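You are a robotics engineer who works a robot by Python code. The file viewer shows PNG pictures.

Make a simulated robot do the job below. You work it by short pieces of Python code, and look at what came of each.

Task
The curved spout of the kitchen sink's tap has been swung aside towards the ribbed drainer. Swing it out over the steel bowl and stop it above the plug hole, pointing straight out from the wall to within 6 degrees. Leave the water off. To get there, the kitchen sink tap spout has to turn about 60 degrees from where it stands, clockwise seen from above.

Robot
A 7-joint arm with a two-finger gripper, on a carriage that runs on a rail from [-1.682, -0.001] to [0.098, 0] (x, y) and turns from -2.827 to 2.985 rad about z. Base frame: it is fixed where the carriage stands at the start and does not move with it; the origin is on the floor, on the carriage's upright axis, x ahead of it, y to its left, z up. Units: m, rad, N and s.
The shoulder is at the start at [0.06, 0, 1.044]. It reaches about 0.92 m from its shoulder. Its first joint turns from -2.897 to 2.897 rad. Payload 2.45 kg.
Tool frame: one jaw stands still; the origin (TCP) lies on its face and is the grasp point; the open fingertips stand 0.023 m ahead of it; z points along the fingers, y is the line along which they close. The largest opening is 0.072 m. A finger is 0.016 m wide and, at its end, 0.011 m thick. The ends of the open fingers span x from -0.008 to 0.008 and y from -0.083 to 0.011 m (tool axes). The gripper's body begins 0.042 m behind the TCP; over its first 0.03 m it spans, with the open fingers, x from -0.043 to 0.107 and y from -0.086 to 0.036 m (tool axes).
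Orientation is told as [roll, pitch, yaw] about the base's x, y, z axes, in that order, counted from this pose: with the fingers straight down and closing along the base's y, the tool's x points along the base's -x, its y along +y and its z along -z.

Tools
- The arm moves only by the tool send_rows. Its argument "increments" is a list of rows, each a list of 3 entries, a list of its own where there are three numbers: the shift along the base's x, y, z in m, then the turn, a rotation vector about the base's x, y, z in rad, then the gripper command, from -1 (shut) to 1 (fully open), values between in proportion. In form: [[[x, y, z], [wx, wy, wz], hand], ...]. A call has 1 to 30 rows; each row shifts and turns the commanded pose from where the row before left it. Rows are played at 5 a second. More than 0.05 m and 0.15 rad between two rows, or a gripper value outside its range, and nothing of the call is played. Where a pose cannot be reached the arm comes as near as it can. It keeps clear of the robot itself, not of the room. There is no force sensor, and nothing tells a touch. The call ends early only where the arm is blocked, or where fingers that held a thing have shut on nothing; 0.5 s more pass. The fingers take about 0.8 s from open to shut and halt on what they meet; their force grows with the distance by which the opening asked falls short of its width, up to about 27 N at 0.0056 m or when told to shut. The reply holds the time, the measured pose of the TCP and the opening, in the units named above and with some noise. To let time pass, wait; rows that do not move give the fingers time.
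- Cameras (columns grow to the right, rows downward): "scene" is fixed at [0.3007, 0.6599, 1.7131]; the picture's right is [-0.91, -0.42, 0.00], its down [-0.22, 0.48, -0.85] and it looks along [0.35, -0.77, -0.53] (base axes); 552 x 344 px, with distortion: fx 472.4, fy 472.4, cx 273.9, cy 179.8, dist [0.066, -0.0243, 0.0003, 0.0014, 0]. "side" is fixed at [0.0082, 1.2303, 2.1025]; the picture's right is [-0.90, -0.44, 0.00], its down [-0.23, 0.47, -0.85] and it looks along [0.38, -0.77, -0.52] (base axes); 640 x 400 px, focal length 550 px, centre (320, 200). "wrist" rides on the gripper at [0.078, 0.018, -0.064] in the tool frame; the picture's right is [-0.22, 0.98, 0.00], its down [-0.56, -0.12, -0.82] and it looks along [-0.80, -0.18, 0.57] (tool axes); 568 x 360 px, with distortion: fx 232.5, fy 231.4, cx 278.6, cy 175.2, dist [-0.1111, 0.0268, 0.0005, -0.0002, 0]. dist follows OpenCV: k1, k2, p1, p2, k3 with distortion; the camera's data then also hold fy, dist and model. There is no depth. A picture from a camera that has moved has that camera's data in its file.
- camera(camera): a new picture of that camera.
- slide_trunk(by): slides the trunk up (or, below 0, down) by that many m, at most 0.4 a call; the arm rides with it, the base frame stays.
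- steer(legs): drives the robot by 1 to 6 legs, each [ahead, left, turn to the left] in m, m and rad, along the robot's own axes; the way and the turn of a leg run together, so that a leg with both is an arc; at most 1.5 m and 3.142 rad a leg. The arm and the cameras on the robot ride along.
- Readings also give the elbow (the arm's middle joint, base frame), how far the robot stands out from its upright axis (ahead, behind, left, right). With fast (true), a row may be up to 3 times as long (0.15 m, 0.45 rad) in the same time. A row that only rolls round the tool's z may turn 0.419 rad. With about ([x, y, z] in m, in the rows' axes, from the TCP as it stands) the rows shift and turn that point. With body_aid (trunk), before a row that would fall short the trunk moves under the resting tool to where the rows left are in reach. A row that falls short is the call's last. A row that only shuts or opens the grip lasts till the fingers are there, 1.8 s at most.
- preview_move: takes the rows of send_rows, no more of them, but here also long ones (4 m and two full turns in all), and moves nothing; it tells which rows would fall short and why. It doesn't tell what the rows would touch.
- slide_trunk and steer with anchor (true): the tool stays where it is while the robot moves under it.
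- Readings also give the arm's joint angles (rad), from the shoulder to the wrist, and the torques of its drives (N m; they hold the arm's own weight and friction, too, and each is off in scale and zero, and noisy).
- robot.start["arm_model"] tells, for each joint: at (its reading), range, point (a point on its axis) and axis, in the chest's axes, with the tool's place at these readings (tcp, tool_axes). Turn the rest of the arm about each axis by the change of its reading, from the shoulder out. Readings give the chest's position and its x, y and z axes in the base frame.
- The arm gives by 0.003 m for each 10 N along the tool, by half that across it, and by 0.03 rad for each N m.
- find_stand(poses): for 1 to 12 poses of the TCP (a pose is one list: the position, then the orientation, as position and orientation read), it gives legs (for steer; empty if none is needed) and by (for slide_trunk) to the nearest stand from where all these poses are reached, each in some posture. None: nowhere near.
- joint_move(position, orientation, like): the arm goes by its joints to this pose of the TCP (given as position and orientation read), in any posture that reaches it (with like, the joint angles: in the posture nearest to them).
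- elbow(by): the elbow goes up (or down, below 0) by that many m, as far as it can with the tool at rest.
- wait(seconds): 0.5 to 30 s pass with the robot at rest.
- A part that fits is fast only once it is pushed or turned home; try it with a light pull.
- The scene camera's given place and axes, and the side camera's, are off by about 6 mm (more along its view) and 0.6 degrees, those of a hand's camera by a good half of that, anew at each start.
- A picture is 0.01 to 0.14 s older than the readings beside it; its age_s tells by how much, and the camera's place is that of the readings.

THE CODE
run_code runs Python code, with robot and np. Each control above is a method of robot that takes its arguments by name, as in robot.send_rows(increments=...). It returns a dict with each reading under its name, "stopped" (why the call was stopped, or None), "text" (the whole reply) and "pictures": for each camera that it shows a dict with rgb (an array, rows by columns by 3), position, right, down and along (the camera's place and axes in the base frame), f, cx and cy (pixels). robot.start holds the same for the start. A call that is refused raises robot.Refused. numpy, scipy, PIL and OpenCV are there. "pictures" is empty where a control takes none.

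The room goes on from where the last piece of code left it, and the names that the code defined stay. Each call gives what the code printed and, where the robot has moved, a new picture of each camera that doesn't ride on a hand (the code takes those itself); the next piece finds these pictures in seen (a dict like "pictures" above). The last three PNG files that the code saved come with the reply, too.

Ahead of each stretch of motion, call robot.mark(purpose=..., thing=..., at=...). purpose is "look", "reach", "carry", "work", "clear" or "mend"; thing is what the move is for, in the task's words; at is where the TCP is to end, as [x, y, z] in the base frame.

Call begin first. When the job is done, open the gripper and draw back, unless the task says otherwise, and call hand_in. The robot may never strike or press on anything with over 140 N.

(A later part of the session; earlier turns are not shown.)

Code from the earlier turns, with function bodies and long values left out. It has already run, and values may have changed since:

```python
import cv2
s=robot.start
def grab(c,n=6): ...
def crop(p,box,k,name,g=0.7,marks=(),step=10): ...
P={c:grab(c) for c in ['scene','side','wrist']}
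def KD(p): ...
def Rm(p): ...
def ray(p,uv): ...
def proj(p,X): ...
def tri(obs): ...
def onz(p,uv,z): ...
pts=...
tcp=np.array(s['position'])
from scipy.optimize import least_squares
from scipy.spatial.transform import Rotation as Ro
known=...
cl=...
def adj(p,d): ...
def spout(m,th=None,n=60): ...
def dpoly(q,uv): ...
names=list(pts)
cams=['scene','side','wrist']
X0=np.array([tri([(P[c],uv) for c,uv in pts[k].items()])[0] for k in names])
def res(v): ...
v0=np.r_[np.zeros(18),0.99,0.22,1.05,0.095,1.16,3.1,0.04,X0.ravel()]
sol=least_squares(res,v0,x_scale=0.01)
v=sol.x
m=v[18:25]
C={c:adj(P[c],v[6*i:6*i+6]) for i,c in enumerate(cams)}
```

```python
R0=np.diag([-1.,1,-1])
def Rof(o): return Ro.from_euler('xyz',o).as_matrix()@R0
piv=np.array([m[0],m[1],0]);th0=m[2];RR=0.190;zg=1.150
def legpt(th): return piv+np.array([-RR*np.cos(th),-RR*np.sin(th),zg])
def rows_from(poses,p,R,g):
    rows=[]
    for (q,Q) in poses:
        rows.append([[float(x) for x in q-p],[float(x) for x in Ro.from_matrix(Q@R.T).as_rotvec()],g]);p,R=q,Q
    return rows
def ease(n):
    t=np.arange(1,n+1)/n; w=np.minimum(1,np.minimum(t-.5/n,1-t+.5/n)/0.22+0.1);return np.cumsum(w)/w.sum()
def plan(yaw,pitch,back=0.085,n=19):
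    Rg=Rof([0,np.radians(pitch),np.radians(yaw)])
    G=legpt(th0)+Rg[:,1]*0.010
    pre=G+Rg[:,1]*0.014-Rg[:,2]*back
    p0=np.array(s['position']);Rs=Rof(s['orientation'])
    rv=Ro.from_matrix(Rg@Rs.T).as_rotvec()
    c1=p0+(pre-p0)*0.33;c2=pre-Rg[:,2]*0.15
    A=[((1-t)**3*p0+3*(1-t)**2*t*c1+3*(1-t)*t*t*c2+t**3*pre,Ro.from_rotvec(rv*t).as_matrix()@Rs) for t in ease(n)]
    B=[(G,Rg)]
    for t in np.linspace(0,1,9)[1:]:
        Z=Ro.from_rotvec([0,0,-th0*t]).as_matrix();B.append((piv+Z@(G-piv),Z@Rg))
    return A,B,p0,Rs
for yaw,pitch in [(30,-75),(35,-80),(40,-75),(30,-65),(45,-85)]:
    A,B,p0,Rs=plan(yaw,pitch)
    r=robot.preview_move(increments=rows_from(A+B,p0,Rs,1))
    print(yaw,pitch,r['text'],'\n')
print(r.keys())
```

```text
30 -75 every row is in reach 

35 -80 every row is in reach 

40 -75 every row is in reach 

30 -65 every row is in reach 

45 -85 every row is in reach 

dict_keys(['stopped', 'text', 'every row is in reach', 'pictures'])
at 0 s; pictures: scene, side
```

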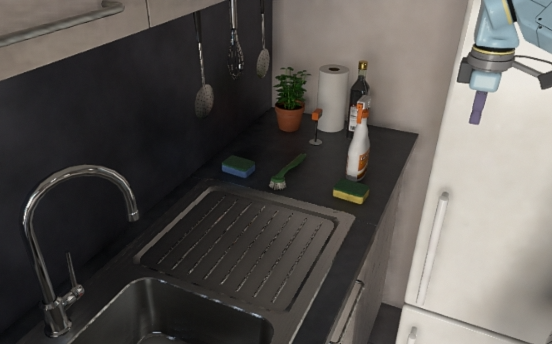

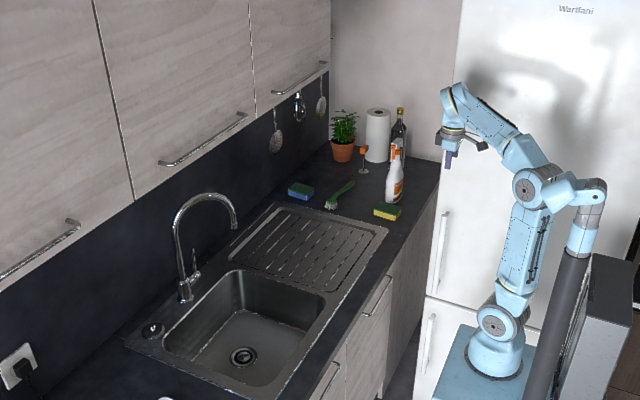

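```python
am=s['arm_model'];q0=np.array(am['at']);PT=np.array(am['point']);AX=np.array(am['axis']);AX/=np.linalg.norm(AX,axis=1)[:,None];ch=np.array(s['chest position'])
def fk(q):
    R=np.eye(3);t=np.zeros(3);ps=[];ax=[]
    for i in range(7):
        ps.append(R@PT[i]+t+ch);ax.append(R@AX[i])
        Ri=Ro.from_rotvec(AX[i]*(q[i]-q0[i])).as_matrix()
        t=t+R@(PT[i]-Ri@PT[i]);R=R@Ri
    return R@np.array(am['tcp'])+t+ch,R@np.array(am['tool_axes']).T,np.array(ps),np.array(ax)
def ik(q,p,R):
    q=q.copy()
    for _ in range(100):
        x,Q,ps,ax=fk(q);e=np.r_[p-x,0.3*Ro.from_matrix(R@Q.T).as_rotvec()]
        if np.linalg.norm(e)<1e-5:break
        J=np.r_[np.cross(ax,x-ps).T,0.3*ax.T];W=np.diag([1,1,.3,1,2,2,2])
        dq=W@J.T@np.linalg.solve(J@W@J.T+1e-5*np.eye(6),e);q+=dq*min(1,0.05/abs(dq).max())
    return q,np.linalg.norm(e)
for yaw,pitch in [(30,-90),(30,-75),(25,-60),(30,-100)]:
    A,B,p0,Rs=plan(yaw,pitch);q=q0.copy();print(yaw,pitch)
    for i,(p,R) in enumerate(A+B):
        q,e=ik(q,p,R);x,Q,ps,ax=fk(q)
        if i%3==0 or i>=len(A): print(i,np.round(q,2),round(e,4),'elb',np.round(ps[3],2),'wr',np.round(ps[5],2),'bend',round(np.degrees(np.arccos(ax[4]@ax[6]))),'fa pitch',round(np.degrees(np.arcsin(ax[4][2]))))
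```

```text
30 -90
0 [ 0.24 -0.11 -0.33  1.46 -0.81  2.22 -1.37] 0.0 elb [ 0.05 -0.01  1.45] wr [ 0.31 -0.18  1.56] bend 102 fa pitch 12
3 [ 0.18 -0.09 -0.31  1.57 -0.43  1.81 -1.11] 0.0 elb [ 0.06 -0.01  1.45] wr [ 0.34 -0.16  1.52] bend 86 fa pitch 5
6 [ 0.11  0.   -0.29  1.72  0.07  1.23 -1.01] 0.0 elb [ 0.1  -0.02  1.45] wr [ 0.4  -0.14  1.44] bend 60 fa pitch -8
9 [ 0.06  0.18 -0.26  1.79  0.72  0.8  -1.34] 0.0 elb [ 0.17 -0.02  1.44] wr [ 0.47 -0.12  1.35] bend 39 fa pitch -22
12 [ 0.04  0.42 -0.21  1.74  1.52  0.75 -2.06] 0.0 elb [ 0.26 -0.02  1.4 ] wr [ 0.54 -0.1   1.26] bend 37 fa pitch -33
15 [ 0.01  0.67 -0.19  1.54  1.92  0.97 -2.54] 0.0 elb [ 0.34 -0.01  1.34] wr [ 0.62 -0.07  1.18] bend 47 fa pitch -36
18 [-0.01  0.79 -0.18  1.4   2.    1.07 -2.66] 0.0 elb [ 0.38 -0.    1.3 ] wr [ 0.66 -0.06  1.15] bend 52 fa pitch -35
19 [-0.03  1.01 -0.17  0.94  1.95  0.84 -2.35] 0.0 elb [0.42 0.   1.23] wr [ 0.74 -0.03  1.15] bend 42 fa pitch -21
20 [-0.1   0.91 -0.18  1.14  2.25  0.76 -2.61] 0.0 elb [0.4  0.03 1.26] wr [0.71 0.01 1.15] bend 38 fa pitch -27
21 [-0.18  0.85 -0.19  1.27  2.58  0.71 -2.86] 0.0 elb [0.39 0.05 1.28] wr [0.68 0.05 1.15] bend 35 fa pitch -31
22 [-0.27  0.82 -0.22  1.35  2.94  0.68 -3.13] 0.0 elb [0.37 0.08 1.29] wr [0.66 0.09 1.15] bend 34 fa pitch -33
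23 [-0.37  0.81 -0.26  1.38  3.3   0.68 -3.41] 0.0 elb [0.36 0.11 1.3 ] wr [0.65 0.13 1.15] bend 34 fa pitch -34
24 [-0.46  0.82 -0.29  1.36  3.65  0.72 -3.7 ] 0.0 elb [0.35 0.13 1.29] wr [0.64 0.18 1.15] bend 36 fa pitch -33
25 [-0.53  0.85 -0.3   1.29  3.96  0.8  -3.99] 0.0 elb [0.35 0.16 1.28] wr [0.64 0.22 1.15] bend 39 fa pitch -31
26 [-0.58  0.91 -0.3   1.17  4.2   0.92 -4.26] 0.0 elb [0.35 0.18 1.26] wr [0.64 0.27 1.15] bend 45 fa pitch -27
27 [-0.61  1.   -0.3   0.98  4.39  1.08 -4.53] 0.0 elb [0.36 0.2  1.23] wr [0.65 0.32 1.15] bend 53 fa pitch -21
30 -75
0 [ 0.24 -0.11 -0.33  1.46 -0.82  2.23 -1.37] 0.0 elb [ 0.05 -0.01  1.45] wr [ 0.31 -0.18  1.56] bend 102 fa pitch 12
3 [ 0.17 -0.07 -0.31  1.53 -0.48  1.88 -1.14] 0.0 elb [ 0.07 -0.01  1.45] wr [ 0.35 -0.16  1.53] bend 89 fa pitch 6
6 [ 0.09  0.03 -0.28  1.6  -0.07  1.39 -1.  ] 0.0 elb [ 0.11 -0.02  1.45] wr [ 0.41 -0.13  1.47] bend 68 fa pitch -4
9 [ 0.04  0.2  -0.26  1.61  0.37  0.99 -1.1 ] 0.0 elb [ 0.18 -0.02  1.43] wr [ 0.49 -0.11  1.4 ] bend 49 fa pitch -13
12 [ 0.02  0.4  -0.21  1.54  0.92  0.76 -1.47] 0.0 elb [ 0.25 -0.01  1.4 ] wr [ 0.56 -0.09  1.32] bend 37 fa pitch -21
15 [ 0.02  0.62 -0.16  1.39  1.43  0.73 -1.96] 0.0 elb [ 0.33 -0.01  1.35] wr [ 0.63 -0.07  1.25] bend 36 fa pitch -25
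18 [ 0.01  0.73 -0.15  1.28  1.61  0.77 -2.15] 0.0 elb [ 0.36 -0.01  1.32] wr [ 0.67 -0.05  1.22] bend 38 fa pitch -25
19 [-0.02  0.99 -0.16  0.82  1.4   0.7  -1.78] 0.0 elb [0.42 0.   1.23] wr [ 0.74 -0.03  1.2 ] bend 34 fa pitch -13
20 [-0.08  0.88 -0.14  1.05  1.7   0.5  -1.97] 0.0 elb [0.4  0.02 1.27] wr [0.71 0.01 1.2 ] bend 25 fa pitch -20
21 [-0.16  0.82 -0.16  1.19  2.13  0.35 -2.26] 0.0 elb [0.38 0.04 1.29] wr [0.69 0.05 1.2 ] bend 17 fa pitch -24
22 [-0.3   0.79 -0.29  1.27  2.67  0.27 -2.63] 0.0 elb [0.36 0.08 1.3 ] wr [0.67 0.09 1.2 ] bend 13 fa pitch -26
23 [-0.49  0.81 -0.51  1.3   3.2   0.21 -2.93] 0.0 elb [0.35 0.13 1.3 ] wr [0.66 0.13 1.2 ] bend 10 fa pitch -25
24 [-0.71  0.9  -0.82  1.28  3.74  0.09 -3.13] 0.0 elb [0.33 0.2  1.28] wr [0.65 0.18 1.2 ] bend 4 fa pitch -19
25 [-0.88  1.11 -1.24  1.21  3.95 -0.18 -2.84] 0.0 elb [0.32 0.26 1.21] wr [0.65 0.22 1.2 ] bend 9 fa pitch -7
26 [-0.92  1.24 -1.43  1.09  3.8  -0.44 -2.34] 0.0 elb [0.32 0.28 1.17] wr [0.65 0.27 1.2 ] bend 22 fa pitch 2
27 [-0.88  1.3  -1.49  0.89  3.71 -0.73 -1.98] 0.0 elb [0.34 0.28 1.15] wr [0.66 0.31 1.2 ] bend 36 fa pitch 6
25 -60
0 [ 0.24 -0.11 -0.33  1.46 -0.82  2.23 -1.37] 0.0 elb [ 0.05 -0.01  1.45] wr [ 0.31 -0.18  1.56] bend 102 fa pitch 13
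3 [ 0.16 -0.06 -0.3   1.49 -0.55  1.94 -1.14] 0.0 elb [ 0.07 -0.01  1.45] wr [ 0.35 -0.15  1.53] bend 91 fa pitch 8
6 [ 0.06  0.07 -0.27  1.49 -0.22  1.54 -0.94] 0.0 elb [ 0.12 -0.01  1.45] wr [ 0.43 -0.12  1.49] bend 74 fa pitch 1
9 [-0.01  0.24 -0.25  1.43  0.07  1.2  -0.9 ] 0.0 elb [ 0.19 -0.01  1.43] wr [ 0.51 -0.08  1.44] bend 59 fa pitch -5
12 [-0.04  0.44 -0.22  1.31  0.37  0.93 -0.97] 0.0 elb [ 0.27 -0.    1.4 ] wr [ 0.59 -0.05  1.38] bend 46 fa pitch -9
15 [-0.04  0.64 -0.17  1.16  0.71  0.73 -1.18] 0.0 elb [0.33 0.   1.35] wr [ 0.65 -0.03  1.32] bend 36 fa pitch -12
18 [-0.04  0.73 -0.15  1.09  0.88  0.66 -1.33] 0.0 elb [0.36 0.01 1.32] wr [ 0.68 -0.02  1.28] bend 33 fa pitch -14
19 [-0.04  1.04 -0.18  0.59  0.68  0.77 -1.07] 0.0 elb [0.43 0.01 1.22] wr [ 0.75 -0.    1.24] bend 38 fa pitch -3
20 [-0.12  0.91 -0.19  0.86  0.71  0.53 -0.95] 0.0 elb [0.4  0.03 1.26] wr [0.73 0.03 1.24] bend 26 fa pitch -11
21 [-0.21  0.84 -0.24  1.01  0.61  0.36 -0.68] 0.0 elb [0.38 0.06 1.29] wr [0.71 0.07 1.24] bend 18 fa pitch -15
22 [-0.35  0.82 -0.38  1.08  0.39  0.28 -0.26] 0.0 elb [0.37 0.1  1.3 ] wr [0.69 0.11 1.24] bend 14 fa pitch -16
23 [-0.5   0.84 -0.56  1.1   0.12  0.31  0.17] 0.0 elb [0.35 0.14 1.29] wr [0.68 0.15 1.24] bend 15 fa pitch -15
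24 [-0.61  0.88 -0.7   1.07 -0.1   0.42  0.5 ] 0.0 elb [0.35 0.17 1.28] wr [0.67 0.19 1.24] bend 21 fa pitch -13
25 [-0.68  0.94 -0.77  0.99 -0.27  0.6   0.71] 0.0 elb [0.35 0.19 1.26] wr [0.67 0.23 1.24] bend 30 fa pitch -9
26 [-0.7   1.02 -0.81  0.83 -0.39  0.84  0.81] 0.0 elb [0.35 0.21 1.24] wr [0.67 0.27 1.24] bend 41 fa pitch -4
27 [-0.64  1.13 -0.83  0.52 -0.49  1.2   0.79] 0.0 elb [0.38 0.2  1.19] wr [0.68 0.32 1.24] bend 58 fa pitch 4
30 -100
0 [ 0.24 -0.11 -0.33  1.46 -0.81  2.22 -1.37] 0.0 elb [ 0.05 -0.01  1.45] wr [ 0.31 -0.18  1.56] bend 102 fa pitch 12
3 [ 0.18 -0.1  -0.31  1.59 -0.39  1.76 -1.1 ] 0.0 elb [ 0.05 -0.01  1.45] wr [ 0.34 -0.16  1.51] bend 84 fa pitch 4
6 [ 0.11 -0.01 -0.29  1.79  0.17  1.12 -1.04] 0.0 elb [ 0.09 -0.01  1.45] wr [ 0.39 -0.14  1.42] bend 55 fa pitch -12
9 [ 0.07  0.19 -0.26  1.89  1.02  0.72 -1.59] 0.0 elb [ 0.17 -0.02  1.44] wr [ 0.46 -0.12  1.32] bend 36 fa pitch -28
12 [ 0.04  0.46 -0.22  1.82  1.81  0.88 -2.41] 0.0 elb [ 0.28 -0.02  1.39] wr [ 0.53 -0.1   1.21] bend 43 fa pitch -40
15 [-0.    0.74 -0.2   1.58  2.06  1.2  -2.79] 0.0 elb [ 0.36 -0.01  1.32] wr [ 0.62 -0.07  1.13] bend 58 fa pitch -42
18 [-0.02  0.86 -0.19  1.42  2.11  1.31 -2.88] 0.0 elb [ 0.39 -0.    1.28] wr [ 0.66 -0.06  1.1 ] bend 63 fa pitch -39
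19 [-0.04  1.05 -0.18  0.95  2.15  1.01 -2.6 ] 0.0 elb [0.43 0.01 1.21] wr [ 0.74 -0.03  1.12] bend 50 fa pitch -24
20 [-0.1   0.96 -0.18  1.15  2.39  0.98 -2.83] 0.0 elb [0.41 0.03 1.25] wr [0.71 0.01 1.12] bend 48 fa pitch -30
21 [-0.18  0.9  -0.19  1.28  2.65  0.96 -3.05] 0.0 elb [0.4  0.05 1.27] wr [0.69 0.05 1.12] bend 47 fa pitch -34
22 [-0.26  0.86 -0.2   1.36  2.92  0.95 -3.27] 0.0 elb [0.38 0.08 1.28] wr [0.67 0.09 1.12] bend 47 fa pitch -36
23 [-0.34  0.85 -0.2   1.39  3.19  0.96 -3.49] 0.0 elb [0.37 0.1  1.28] wr [0.65 0.13 1.12] bend 47 fa pitch -37
24 [-0.42  0.86 -0.21  1.37  3.45  1.   -3.71] 0.0 elb [0.37 0.13 1.28] wr [0.65 0.18 1.12] bend 49 fa pitch -36
25 [-0.48  0.89 -0.21  1.3   3.69  1.06 -3.94] 0.0 elb [0.36 0.15 1.27] wr [0.64 0.22 1.12] bend 52 fa pitch -34
26 [-0.54  0.94 -0.21  1.18  3.9   1.14 -4.18] 0.0 elb [0.37 0.17 1.25] wr [0.65 0.27 1.12] bend 56 fa pitch -31
27 [-0.58  1.03 -0.21  1.    4.07  1.26 -4.43] 0.0 elb [0.37 0.19 1.22] wr [0.66 0.31 1.12] bend 61 fa pitch -25
at 0 s; pictures: none, as the robot has not moved
```

```python
yaw,pitch=28,-60
A,B,p0,Rs=plan(yaw,pitch,back=0.07,n=18)
pv=robot.preview_move(increments=rows_from(A+B,p0,Rs,1));print(pv['text'])
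rows=rows_from(A,p0,Rs,1)
print(max(np.linalg.norm(r[0]) for r in rows),max(np.linalg.norm(r[1]) for r in rows),A[-1][0])
if pv.get('every row is in reach') is not None and 'every row is in reach' in pv['text'] or pv['text'].strip()=='every row is in reach':
    robot.mark(purpose='reach',thing='kitchen sink tap spout',at=[float(x) for x in B[0][0]])
    r=robot.send_rows(increments=rows);print(r['text'])
    cp,cR=A[-1]
    W1=grab('wrist',4)
    crop(W1,(0,0,568,360),2,'a.png',marks=proj(W1,spout(m)),step=20)
```

```text
every row is in reach
0.04522210529282831 0.07740800957571146 [0.8361 0.0468 1.185 ]
t: 4.0
position: [0.8364, 0.0459, 1.1851]
orientation: [0.0, -1.049, 0.489]
finger_gap: 0.072
joint angles: [0.141, 0.789, 0.216, 0.998, 0.534, 0.604, -1.161]
joint torques: [0.24, -27.93, 1.86, -8.68, 0.37, -0.61, -0.18]
elbow: [0.372, -0.038, 1.3059]
joints allow a turn about the tool's z of: [4.538, -2.618]
trunk travel left (down, up): [-0.527, 0.063]
robot x, y, heading: [0.0003, -0.0009, -0.002]
stands out: [0.896, 1.892, 0.229, 0.218]
chest position: [0.0008, -0.0006, 1.0441]
chest axes: [[1.0, 0.0, -0.0002], [0.0, 1.0, 0.0001], [0.0002, -0.0001, 1.0]]
at 4 s; pictures: scene, side, a.png
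```

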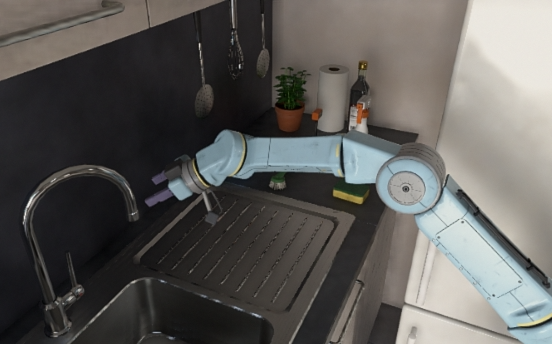

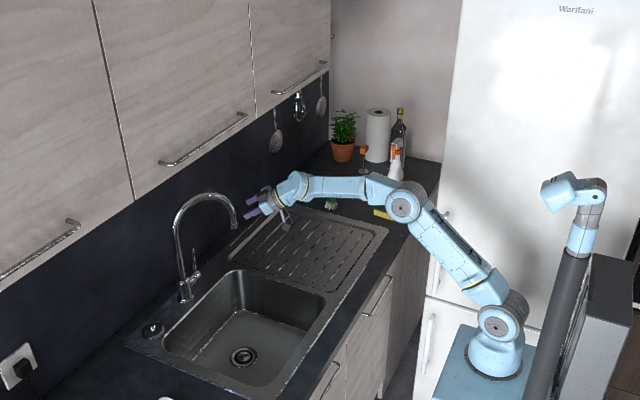

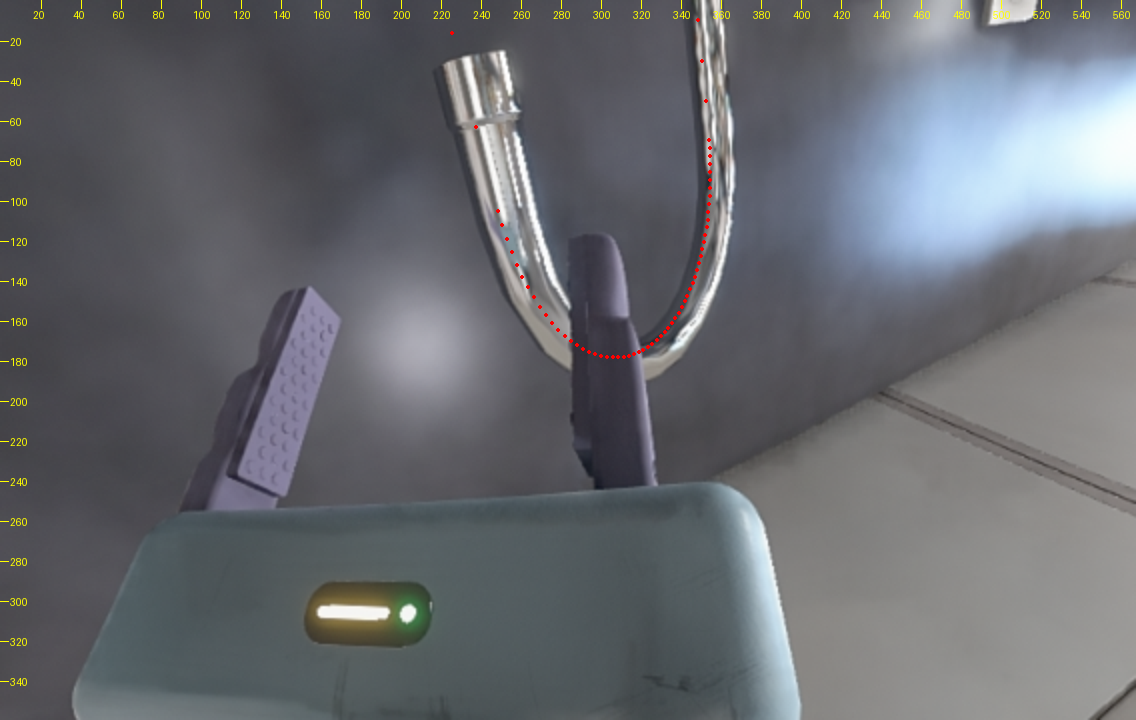

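```python
S1=grab('scene',4);D1=grab('side',4)
r1=r;p1=np.array(r['position']);R1=Rof(r['orientation'])
ft=np.array([[0,0.0055,0.023],[0,-0.0775,0.023]])
fc=np.array([[x,y,0.023] for x in(-.008,.008) for y in (0,.011,-.072,-.083)])
crop(W1,(130,0,390,210),5,'a.png',marks=proj(W1,p1+fc@R1.T))
crop(S1,(110,150,230,235),9,'b.png',marks=proj(C['scene'],p1+fc@R1.T))
crop(D1,(215,180,305,240),12,'c.png',marks=proj(C['side'],p1+fc@R1.T))
```

```text
at 4 s; pictures: a.png, b.png, c.png
```

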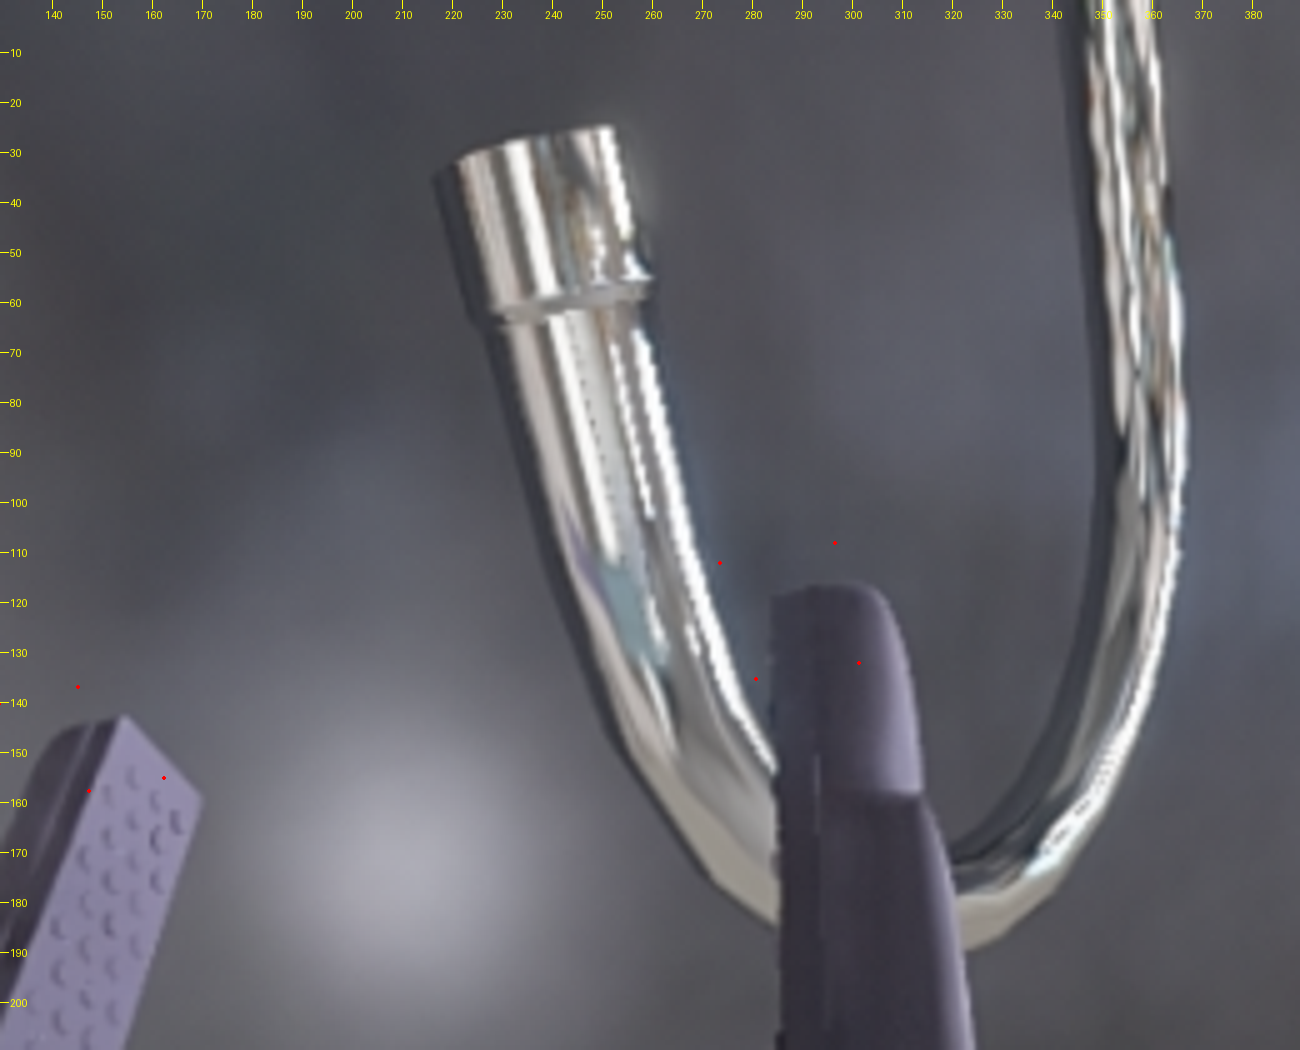

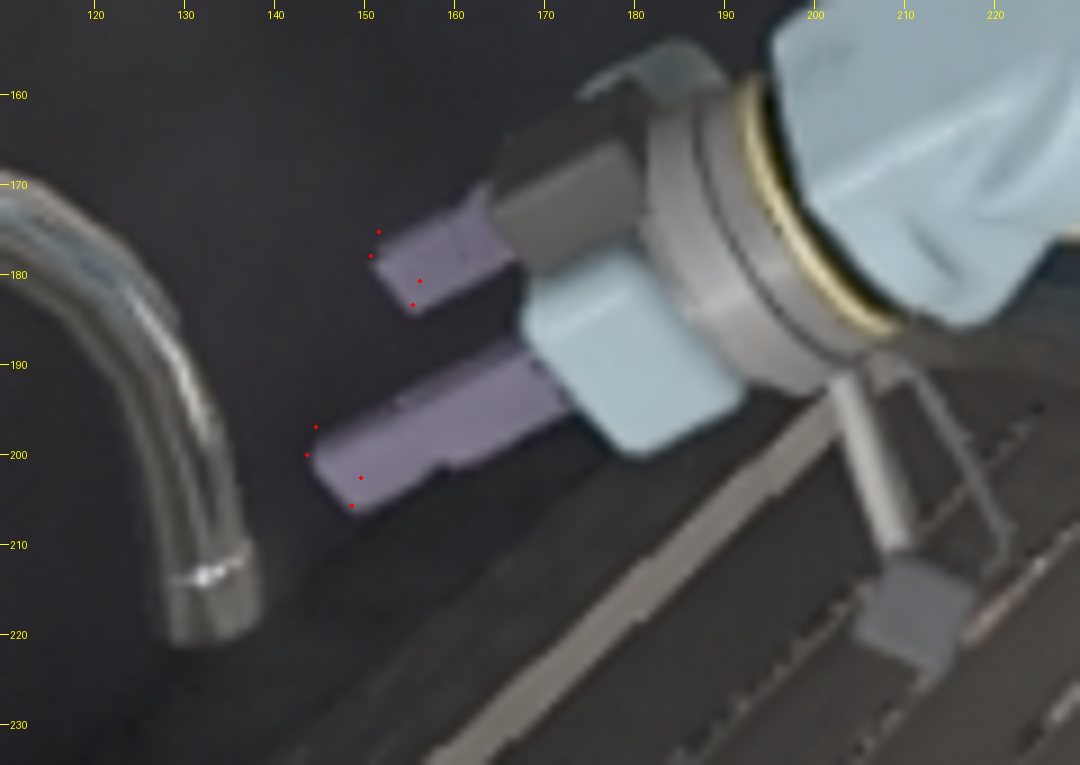

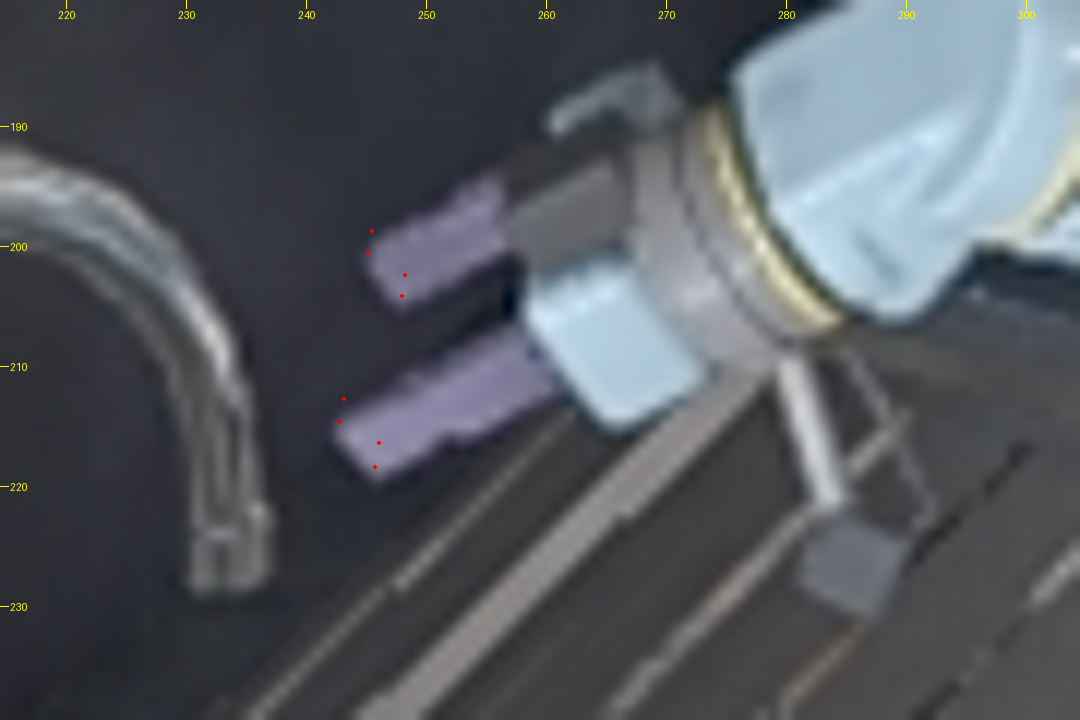

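```python
def adjl(p,d):
    M=Rm(p).T; return adj(p,np.r_[M@d[:3],M@d[3:]])
T1=lambda x:p1+R1@np.array(x)
known2={'scene':known['scene']+[(T1([-.008,-.072,.023]),(151,178.7)),(T1([.008,-.072,.023]),(155.6,184.4)),(T1([0,.009,.022]),(146.7,203.6))],
'side':known['side']+[(T1([-.008,-.072,.023]),(245,201.3)),(T1([.008,-.072,.023]),(248,205.1)),(T1([0,.009,.022]),(244.2,217.6))],
'w1':[(T1([.008,-.072,.023]),(154.3,142.3)),(T1([-.008,-.072,.023]),(170.3,159.3)),(T1([.008,0,.023]),(283.5,118.7))]}
# tube outline pairs in the close view
edges=[((226.5,70),(259,65)),((235.5,103),(267,97)),((243.5,127),(273.5,118)),((254,151),(279.5,138)),((341.5,5),(360.5,4)),((346.5,50),(364.8,50)),((348.5,90),(367,90)),((345.5,125),(363.5,128)),((338.5,150),(354.5,159)),((330,164),(341,177))]
cl['w1']=[tuple((np.array(a)+b)/2) for a,b in edges]
pts['nozzle']['w1']=(234,31)
def cams_of(v):
    return {'scene':adj(P['scene'],v[0:6]),'side':adj(P['side'],v[6:12]),'wrist':adjl(P['wrist'],v[12:18]),'w1':adjl(W1,v[12:18])}
def res2(v):
    C=cams_of(v);m=v[18:25];X=v[25:].reshape(-1,3);r=[]
    for i,c in enumerate(cams):
        k=0.6 if c=='wrist' else 1
        r+=list(v[6*i:6*i+3]/(0.006*k))+list(v[6*i+3:6*i+6]/(0.008*k))
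    for c in C:
        q=proj(C[c],spout(m));sg=1.5 if c=='w1' else 0.7
        r+=[dpoly(q,np.array(u))/sg for u in cl[c]]
        for Y,uv in known2.get(c,[]): r+=list((proj(C[c],Y)[0]-uv)/sg)
    for k,Y in zip(names,X):
        for c,uv in pts[k].items(): r+=list((proj(C[c],Y)[0]-uv)/(1.5 if c=='w1' else 0.8))
    r+=list((spout(m)[-1]-X[0])/0.0005)+list((X[1,:2]-m[:2])/0.001)+list((X[2,:2]-m[:2])/0.001)
    return np.array(r)
sol=least_squares(res2,np.r_[v[:12],np.zeros(6),v[18:]],x_scale=0.01)
v2=sol.x;print(np.sqrt(np.mean(sol.fun**2)));print(v2[:18].reshape(3,6));m2=v2[18:25];print(m2,np.degrees(m2[[2,5]]))
print(np.sqrt(np.diag(np.linalg.inv(sol.jac.T@sol.jac)))[18:25])
for k,Y in list(zip(names,v2[25:].reshape(-1,3)))[:6]:print(k,Y)
C2=cams_of(v2);sp=spout(m2,n=200)
for a,b in edges:
    ds=[]
    for u in (a,b):
        o,d=ray(C2['w1'],u);dense=np.concatenate([np.linspace(sp[i],sp[i+1],20) for i in range(len(sp)-1)])
        ds.append(np.linalg.norm(np.cross(dense-o,d),axis=1).min())
    print(np.round(ds,4),round(sum(ds),4))
print(sp[-3:])
crop(W1,(130,0,390,210),4,'a.png',marks=np.r_[proj(C2['w1'],spout(m2)),proj(C2['w1'],p1+fc@R1.T)])
```

```text
0.5117875438409142
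[[-0.0005  0.0012 -0.0038 -0.0053  0.0045  0.0008]
 [ 0.0029 -0.0011  0.0017  0.003  -0.0028  0.0022]
 [-0.0047 -0.0039 -0.002  -0.0119  0.0024  0.006 ]]
[0.9958 0.218  1.045  0.0948 1.1667 3.1029 0.0533] [ 59.8765 177.7815]
[0.0011 0.001  0.006  0.0005 0.0011 0.0218 0.0027]
nozzle [0.8997 0.0524 1.1172]
base [0.9962 0.2189 0.9146]
bodytop [0.9961 0.2181 0.9885]
levertip [0.9957 0.1519 1.0665]
plug [0.7929 0.2179 0.7407]
knob [0.9918 0.378  0.9184]
[0.0107 0.0098] 0.0205
[0.011  0.0101] 0.0211
[0.0105 0.011 ] 0.0215
[0.0103 0.0104] 0.0207
[0.0112 0.0098] 0.0209
[0.0106 0.0106] 0.0213
[0.0118 0.011 ] 0.0228
[0.0111 0.0116] 0.0227
[0.0094 0.0124] 0.0218
[0.0089 0.01  ] 0.0189
[[0.9007 0.054  1.1704]
 [0.9002 0.0531 1.1438]
 [0.8997 0.0522 1.1172]]
at 4 s; pictures: a.png
```

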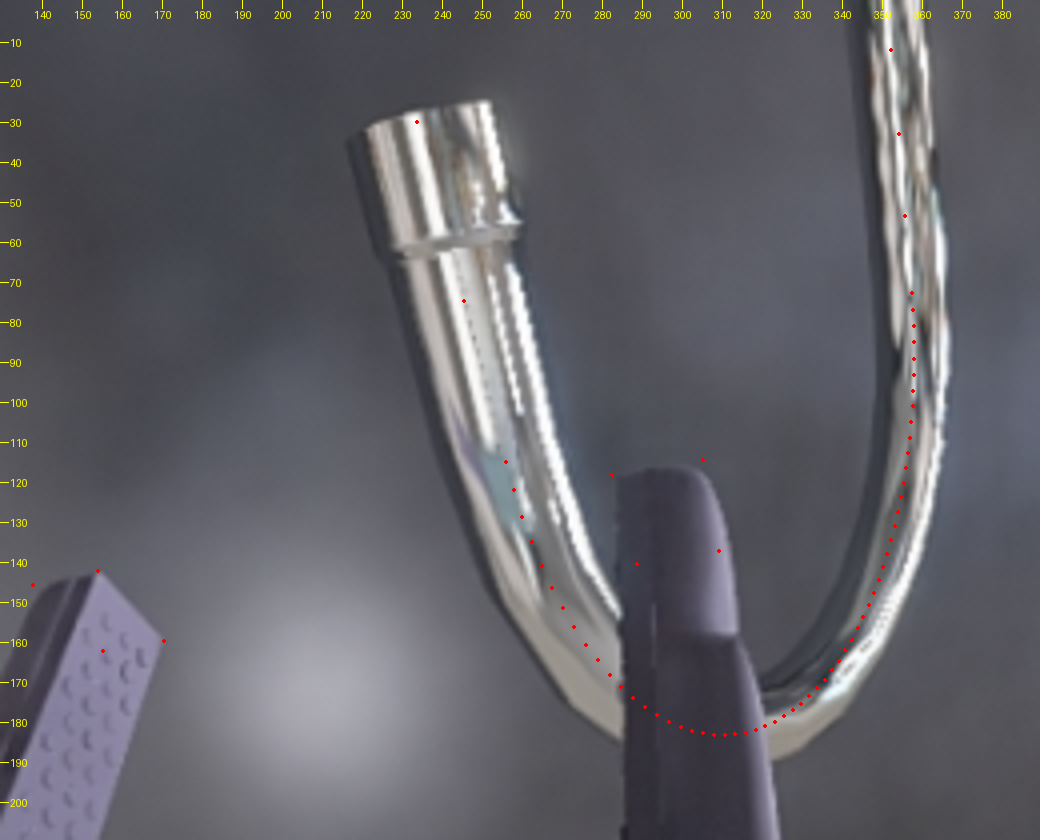

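```python
piv=np.array([m2[0],m2[1],0]);th0=m2[2];RR=0.1903;zg=1.158
Rg=cR.copy()
G=legpt(th0)+Rg[:,1]*0.0118
d=G-cp;dy=Rg[:,1]*(d@Rg[:,1]);dz=d-dy
poses=[(cp+dz*a+dy*b,Rg) for a,b in [(.17,.08),(.45,.25),(.73,.48),(.92,.75),(1,1)]]
rows=rows_from(poses,cp,cR,1)
for row,g in zip(rows,[.85,.65,.45,.25,.05]):row[2]=g
GR=-0.55
rows.append([[0,0,0],[0,0,0],GR])
def swing(G,Rg,ang,n):
    out=[]
    for t in ease(n):
        Z=Ro.from_rotvec([0,0,-ang*t]).as_matrix();out.append((piv+Z@(G-piv),Z@Rg))
    return out
pv=robot.preview_move(increments=rows+rows_from(swing(G,Rg,th0,16),G,Rg,GR));print(pv['text'])
if pv['text'].strip()=='every row is in reach':
    robot.mark(purpose='reach',thing='kitchen sink tap spout',at=[float(x) for x in G])
    r=robot.send_rows(increments=rows);print(r['text'],G)
    cp,cR=G,Rg
    W2=grab('wrist',4)
    crop(W2,(0,0,568,360),2,'a.png',marks=proj(adjl(W2,v2[12:18]),spout(m2)),step=20)
```

```text
every row is in reach
t: 6.5
position: [0.8931, 0.0627, 1.1571]
orientation: [-0.002, -1.054, 0.49]
finger_gap: 0.0226
joint angles: [0.04, 1.04, 0.096, 0.553, 0.414, 0.782, -1.037]
joint torques: [-0.09, -30.67, 0.71, -8.83, 0.37, -0.62, -0.12]
elbow: [0.4295, -0.0091, 1.2163]
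joints allow a turn about the tool's z of: [4.189, -2.269]
trunk travel left (down, up): [-0.527, 0.063]
robot x, y, heading: [0.0003, -0.0009, -0.002]
stands out: [0.93, 1.892, 0.229, 0.218]
chest position: [0.0006, -0.0005, 1.0441]
chest axes: [[1.0, 0.0, 0.0], [0.0, 1.0, 0.0], [0.0, 0.0, 1.0]] [0.8948 0.0638 1.158 ]
at 7 s; pictures: scene, side, a.png
```

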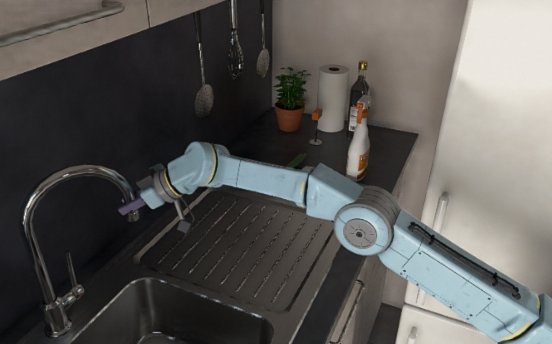

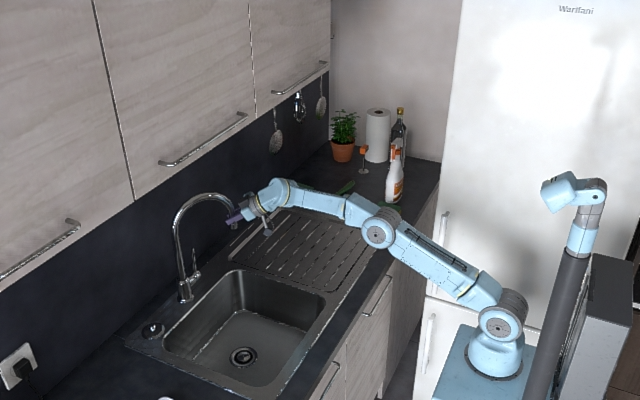

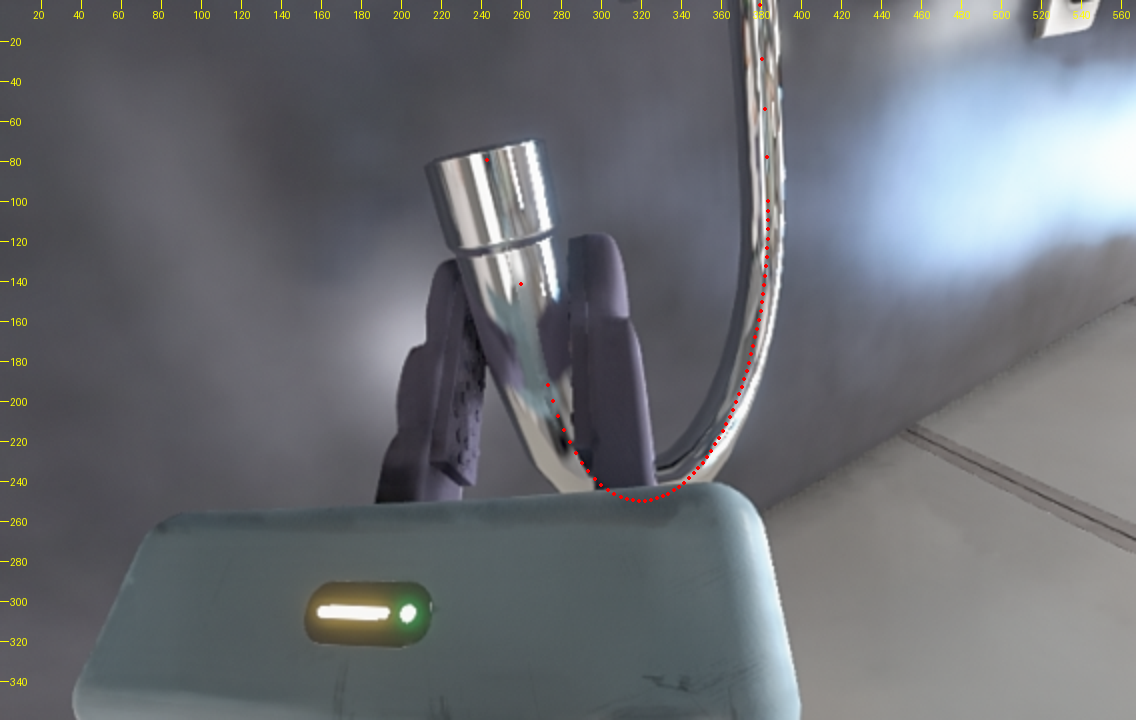

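```python
poses=swing(cp,cR,th0,18)
rows=rows_from(poses,cp,cR,GR)
pv=robot.preview_move(increments=rows);print(pv['text'])
if pv['text'].strip()=='every row is in reach':
    robot.mark(purpose='work',thing='kitchen sink tap spout',at=[float(x) for x in poses[-1][0]])
    r=robot.send_rows(increments=rows);print(r['text'],poses[-1][0])
    cp,cR=poses[-1]
    W3=grab('wrist',4);S3=grab('scene',4);D3=grab('side',4)
    crop(W3,(0,0,568,360),2,'a.png',marks=proj(adjl(W3,v2[12:18]),spout(m2,0)),step=20)
    crop(S3,(10,150,220,344),5,'b.png',marks=proj(C2['scene'],spout(m2,0)))
    crop(D3,(135,180,325,380),5,'c.png',marks=proj(C2['side'],spout(m2,0)))
```

```text
every row is in reach
t: 10.5
position: [0.8086, 0.2281, 1.1579]
orientation: [0.001, -1.051, -0.565]
finger_gap: 0.0226
joint angles: [-0.744, 1.227, -1.4, 0.604, 0.182, 1.145, 0.559]
joint torques: [0.01, -28.34, -6.29, -3.5, -0.73, -1.19, -0.18]
elbow: [0.3687, 0.2325, 1.1736]
joints allow a turn about the tool's z of: [2.618, -3.84]
trunk travel left (down, up): [-0.527, 0.063]
robot x, y, heading: [0.0003, -0.0009, -0.002]
stands out: [0.835, 1.892, 0.372, 0.219]
chest position: [0.0003, -0.0005, 1.0441]
chest axes: [[1.0, 0.0, 0.0003], [0.0, 1.0, 0.0], [-0.0003, 0.0, 1.0]] [0.8118 0.228  1.158 ]
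at 10 s; pictures: scene, side, a.png, b.png, c.png
```

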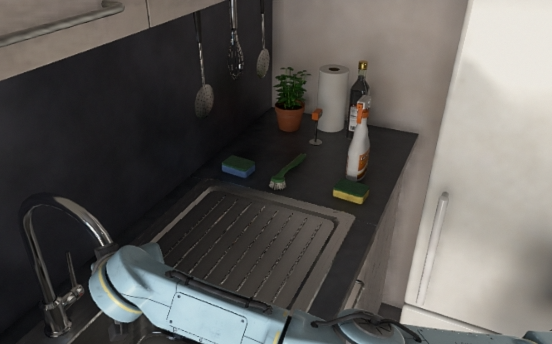

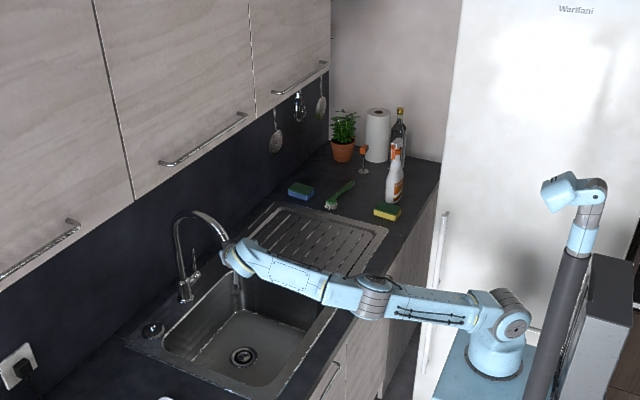

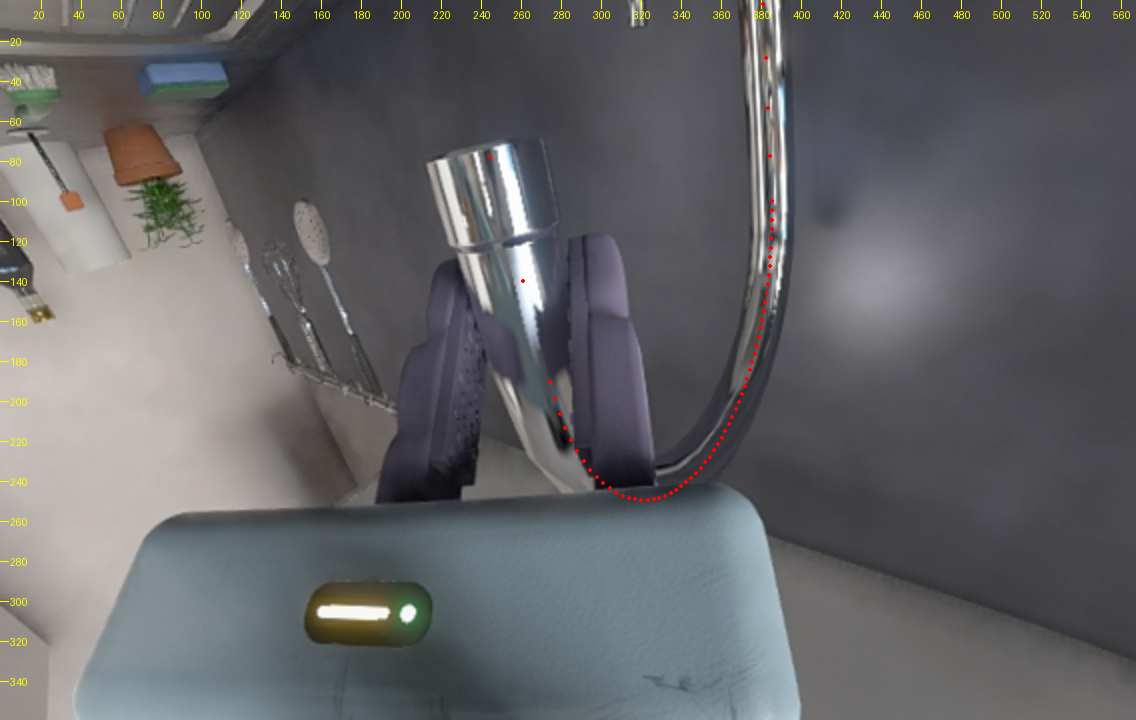

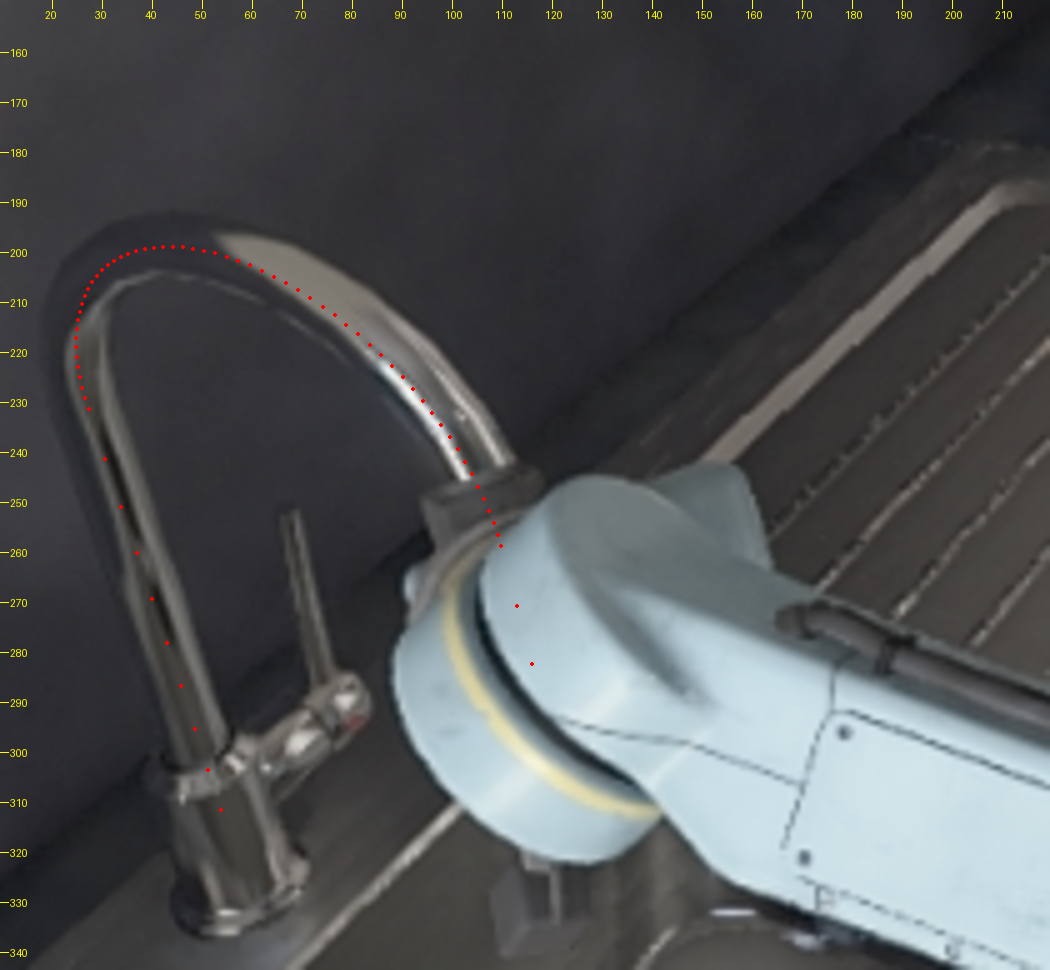

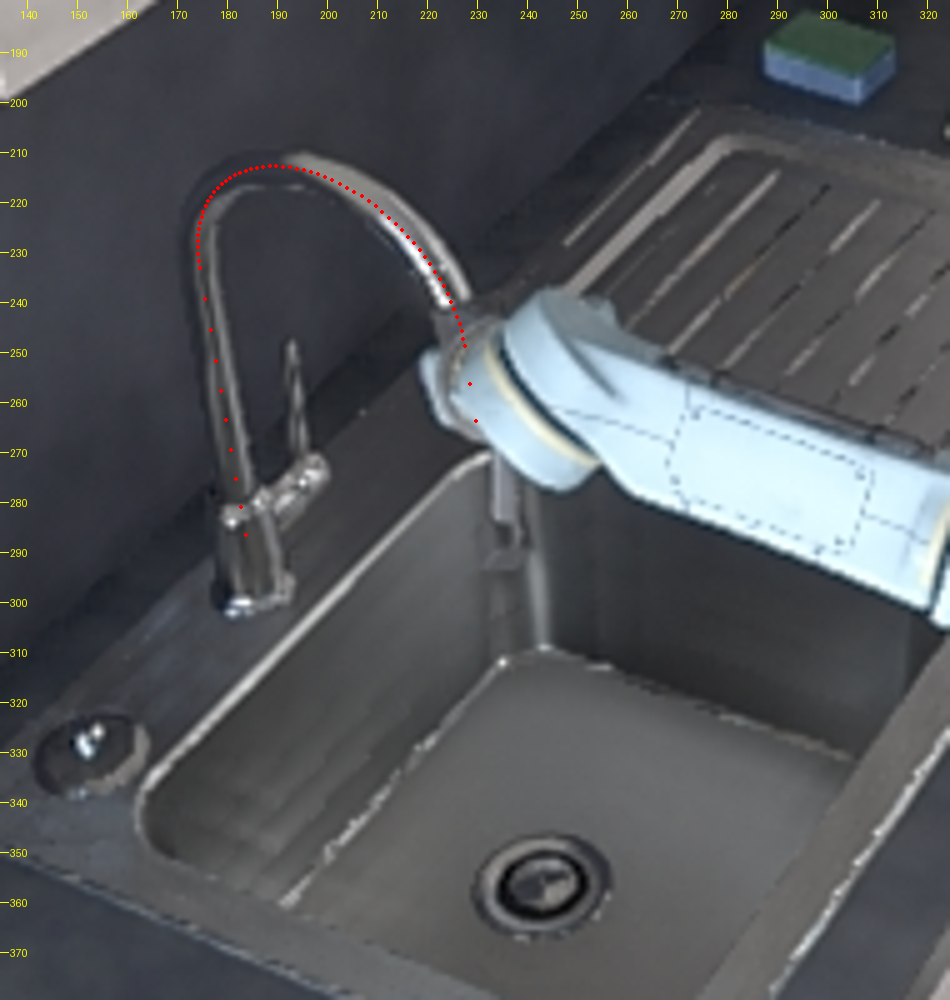

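```python
y=cR[:,1];z=cR[:,2]
b0=cp;b1=cp+y*0.016-z*0.025;b2=cp+y*0.008-z*0.085;b3=cp+np.array([-0.14,0.05,0.055])
poses=[((1-t)**3*b0+3*(1-t)**2*t*b1+3*(1-t)*t*t*b2+t**3*b3,cR) for t in ease(8)]
print([np.round(cR.T@(p-cp),3) for p,_ in poses])
rows=[[[0,0,0],[0,0,0],1]]+rows_from(poses,cp,cR,1)
pv=robot.preview_move(increments=rows);print(pv['text'])
if pv['text'].strip()=='every row is in reach':
    robot.mark(purpose='clear',thing='kitchen sink tap spout',at=[float(x) for x in b3])
    r=robot.send_rows(increments=rows);print(r['text'])
    cp,cR=poses[-1]
    W4=grab('wrist',4);S4=grab('scene',4);D4=grab('side',4)
    mk=lambda c:np.r_[proj(c,spout(m2,0)),proj(c,spout(m2,np.radians(6),12)),proj(c,spout(m2,-np.radians(6),12))]
    crop(W4,(0,0,568,360),2,'a.png',marks=mk(adjl(W4,v2[12:18])),step=20)
    crop(S4,(10,150,220,344),5,'b.png',marks=mk(C2['scene']))
    crop(D4,(135,180,325,380),5,'c.png',marks=mk(C2['side']))
```

```text
[array([ 0.   ,  0.003, -0.005]), array([ 0.   ,  0.007, -0.019]), array([ 0.001,  0.008, -0.038]), array([ 0.003,  0.005, -0.06 ]), array([ 0.007, -0.001, -0.086]), array([ 0.013, -0.011, -0.113]), array([ 0.021, -0.025, -0.142]), array([ 0.025, -0.031, -0.153])]
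every row is in reach
t: 13.2
position: [0.6694, 0.2783, 1.2118]
orientation: [0.002, -1.053, -0.563]
finger_gap: 0.0718
joint angles: [-1.222, 1.075, -1.532, 1.182, 0.161, 1.011, 0.51]
joint torques: [0.01, -24.05, -8.61, -4.1, -0.8, -0.77, -0.14]
elbow: [0.2183, 0.3249, 1.2349]
joints allow a turn about the tool's z of: [3.142, -4.189]
trunk travel left (down, up): [-0.527, 0.063]
robot x, y, heading: [0.0003, -0.0009, -0.002]
stands out: [0.695, 1.892, 0.427, 0.218]
chest position: [0.0008, -0.0005, 1.044]
chest axes: [[1.0, -0.0001, -0.0001], [0.0001, 1.0, 0.0], [0.0001, 0.0, 1.0]]
at 13 s; pictures: scene, side, a.png, b.png, c.png
```

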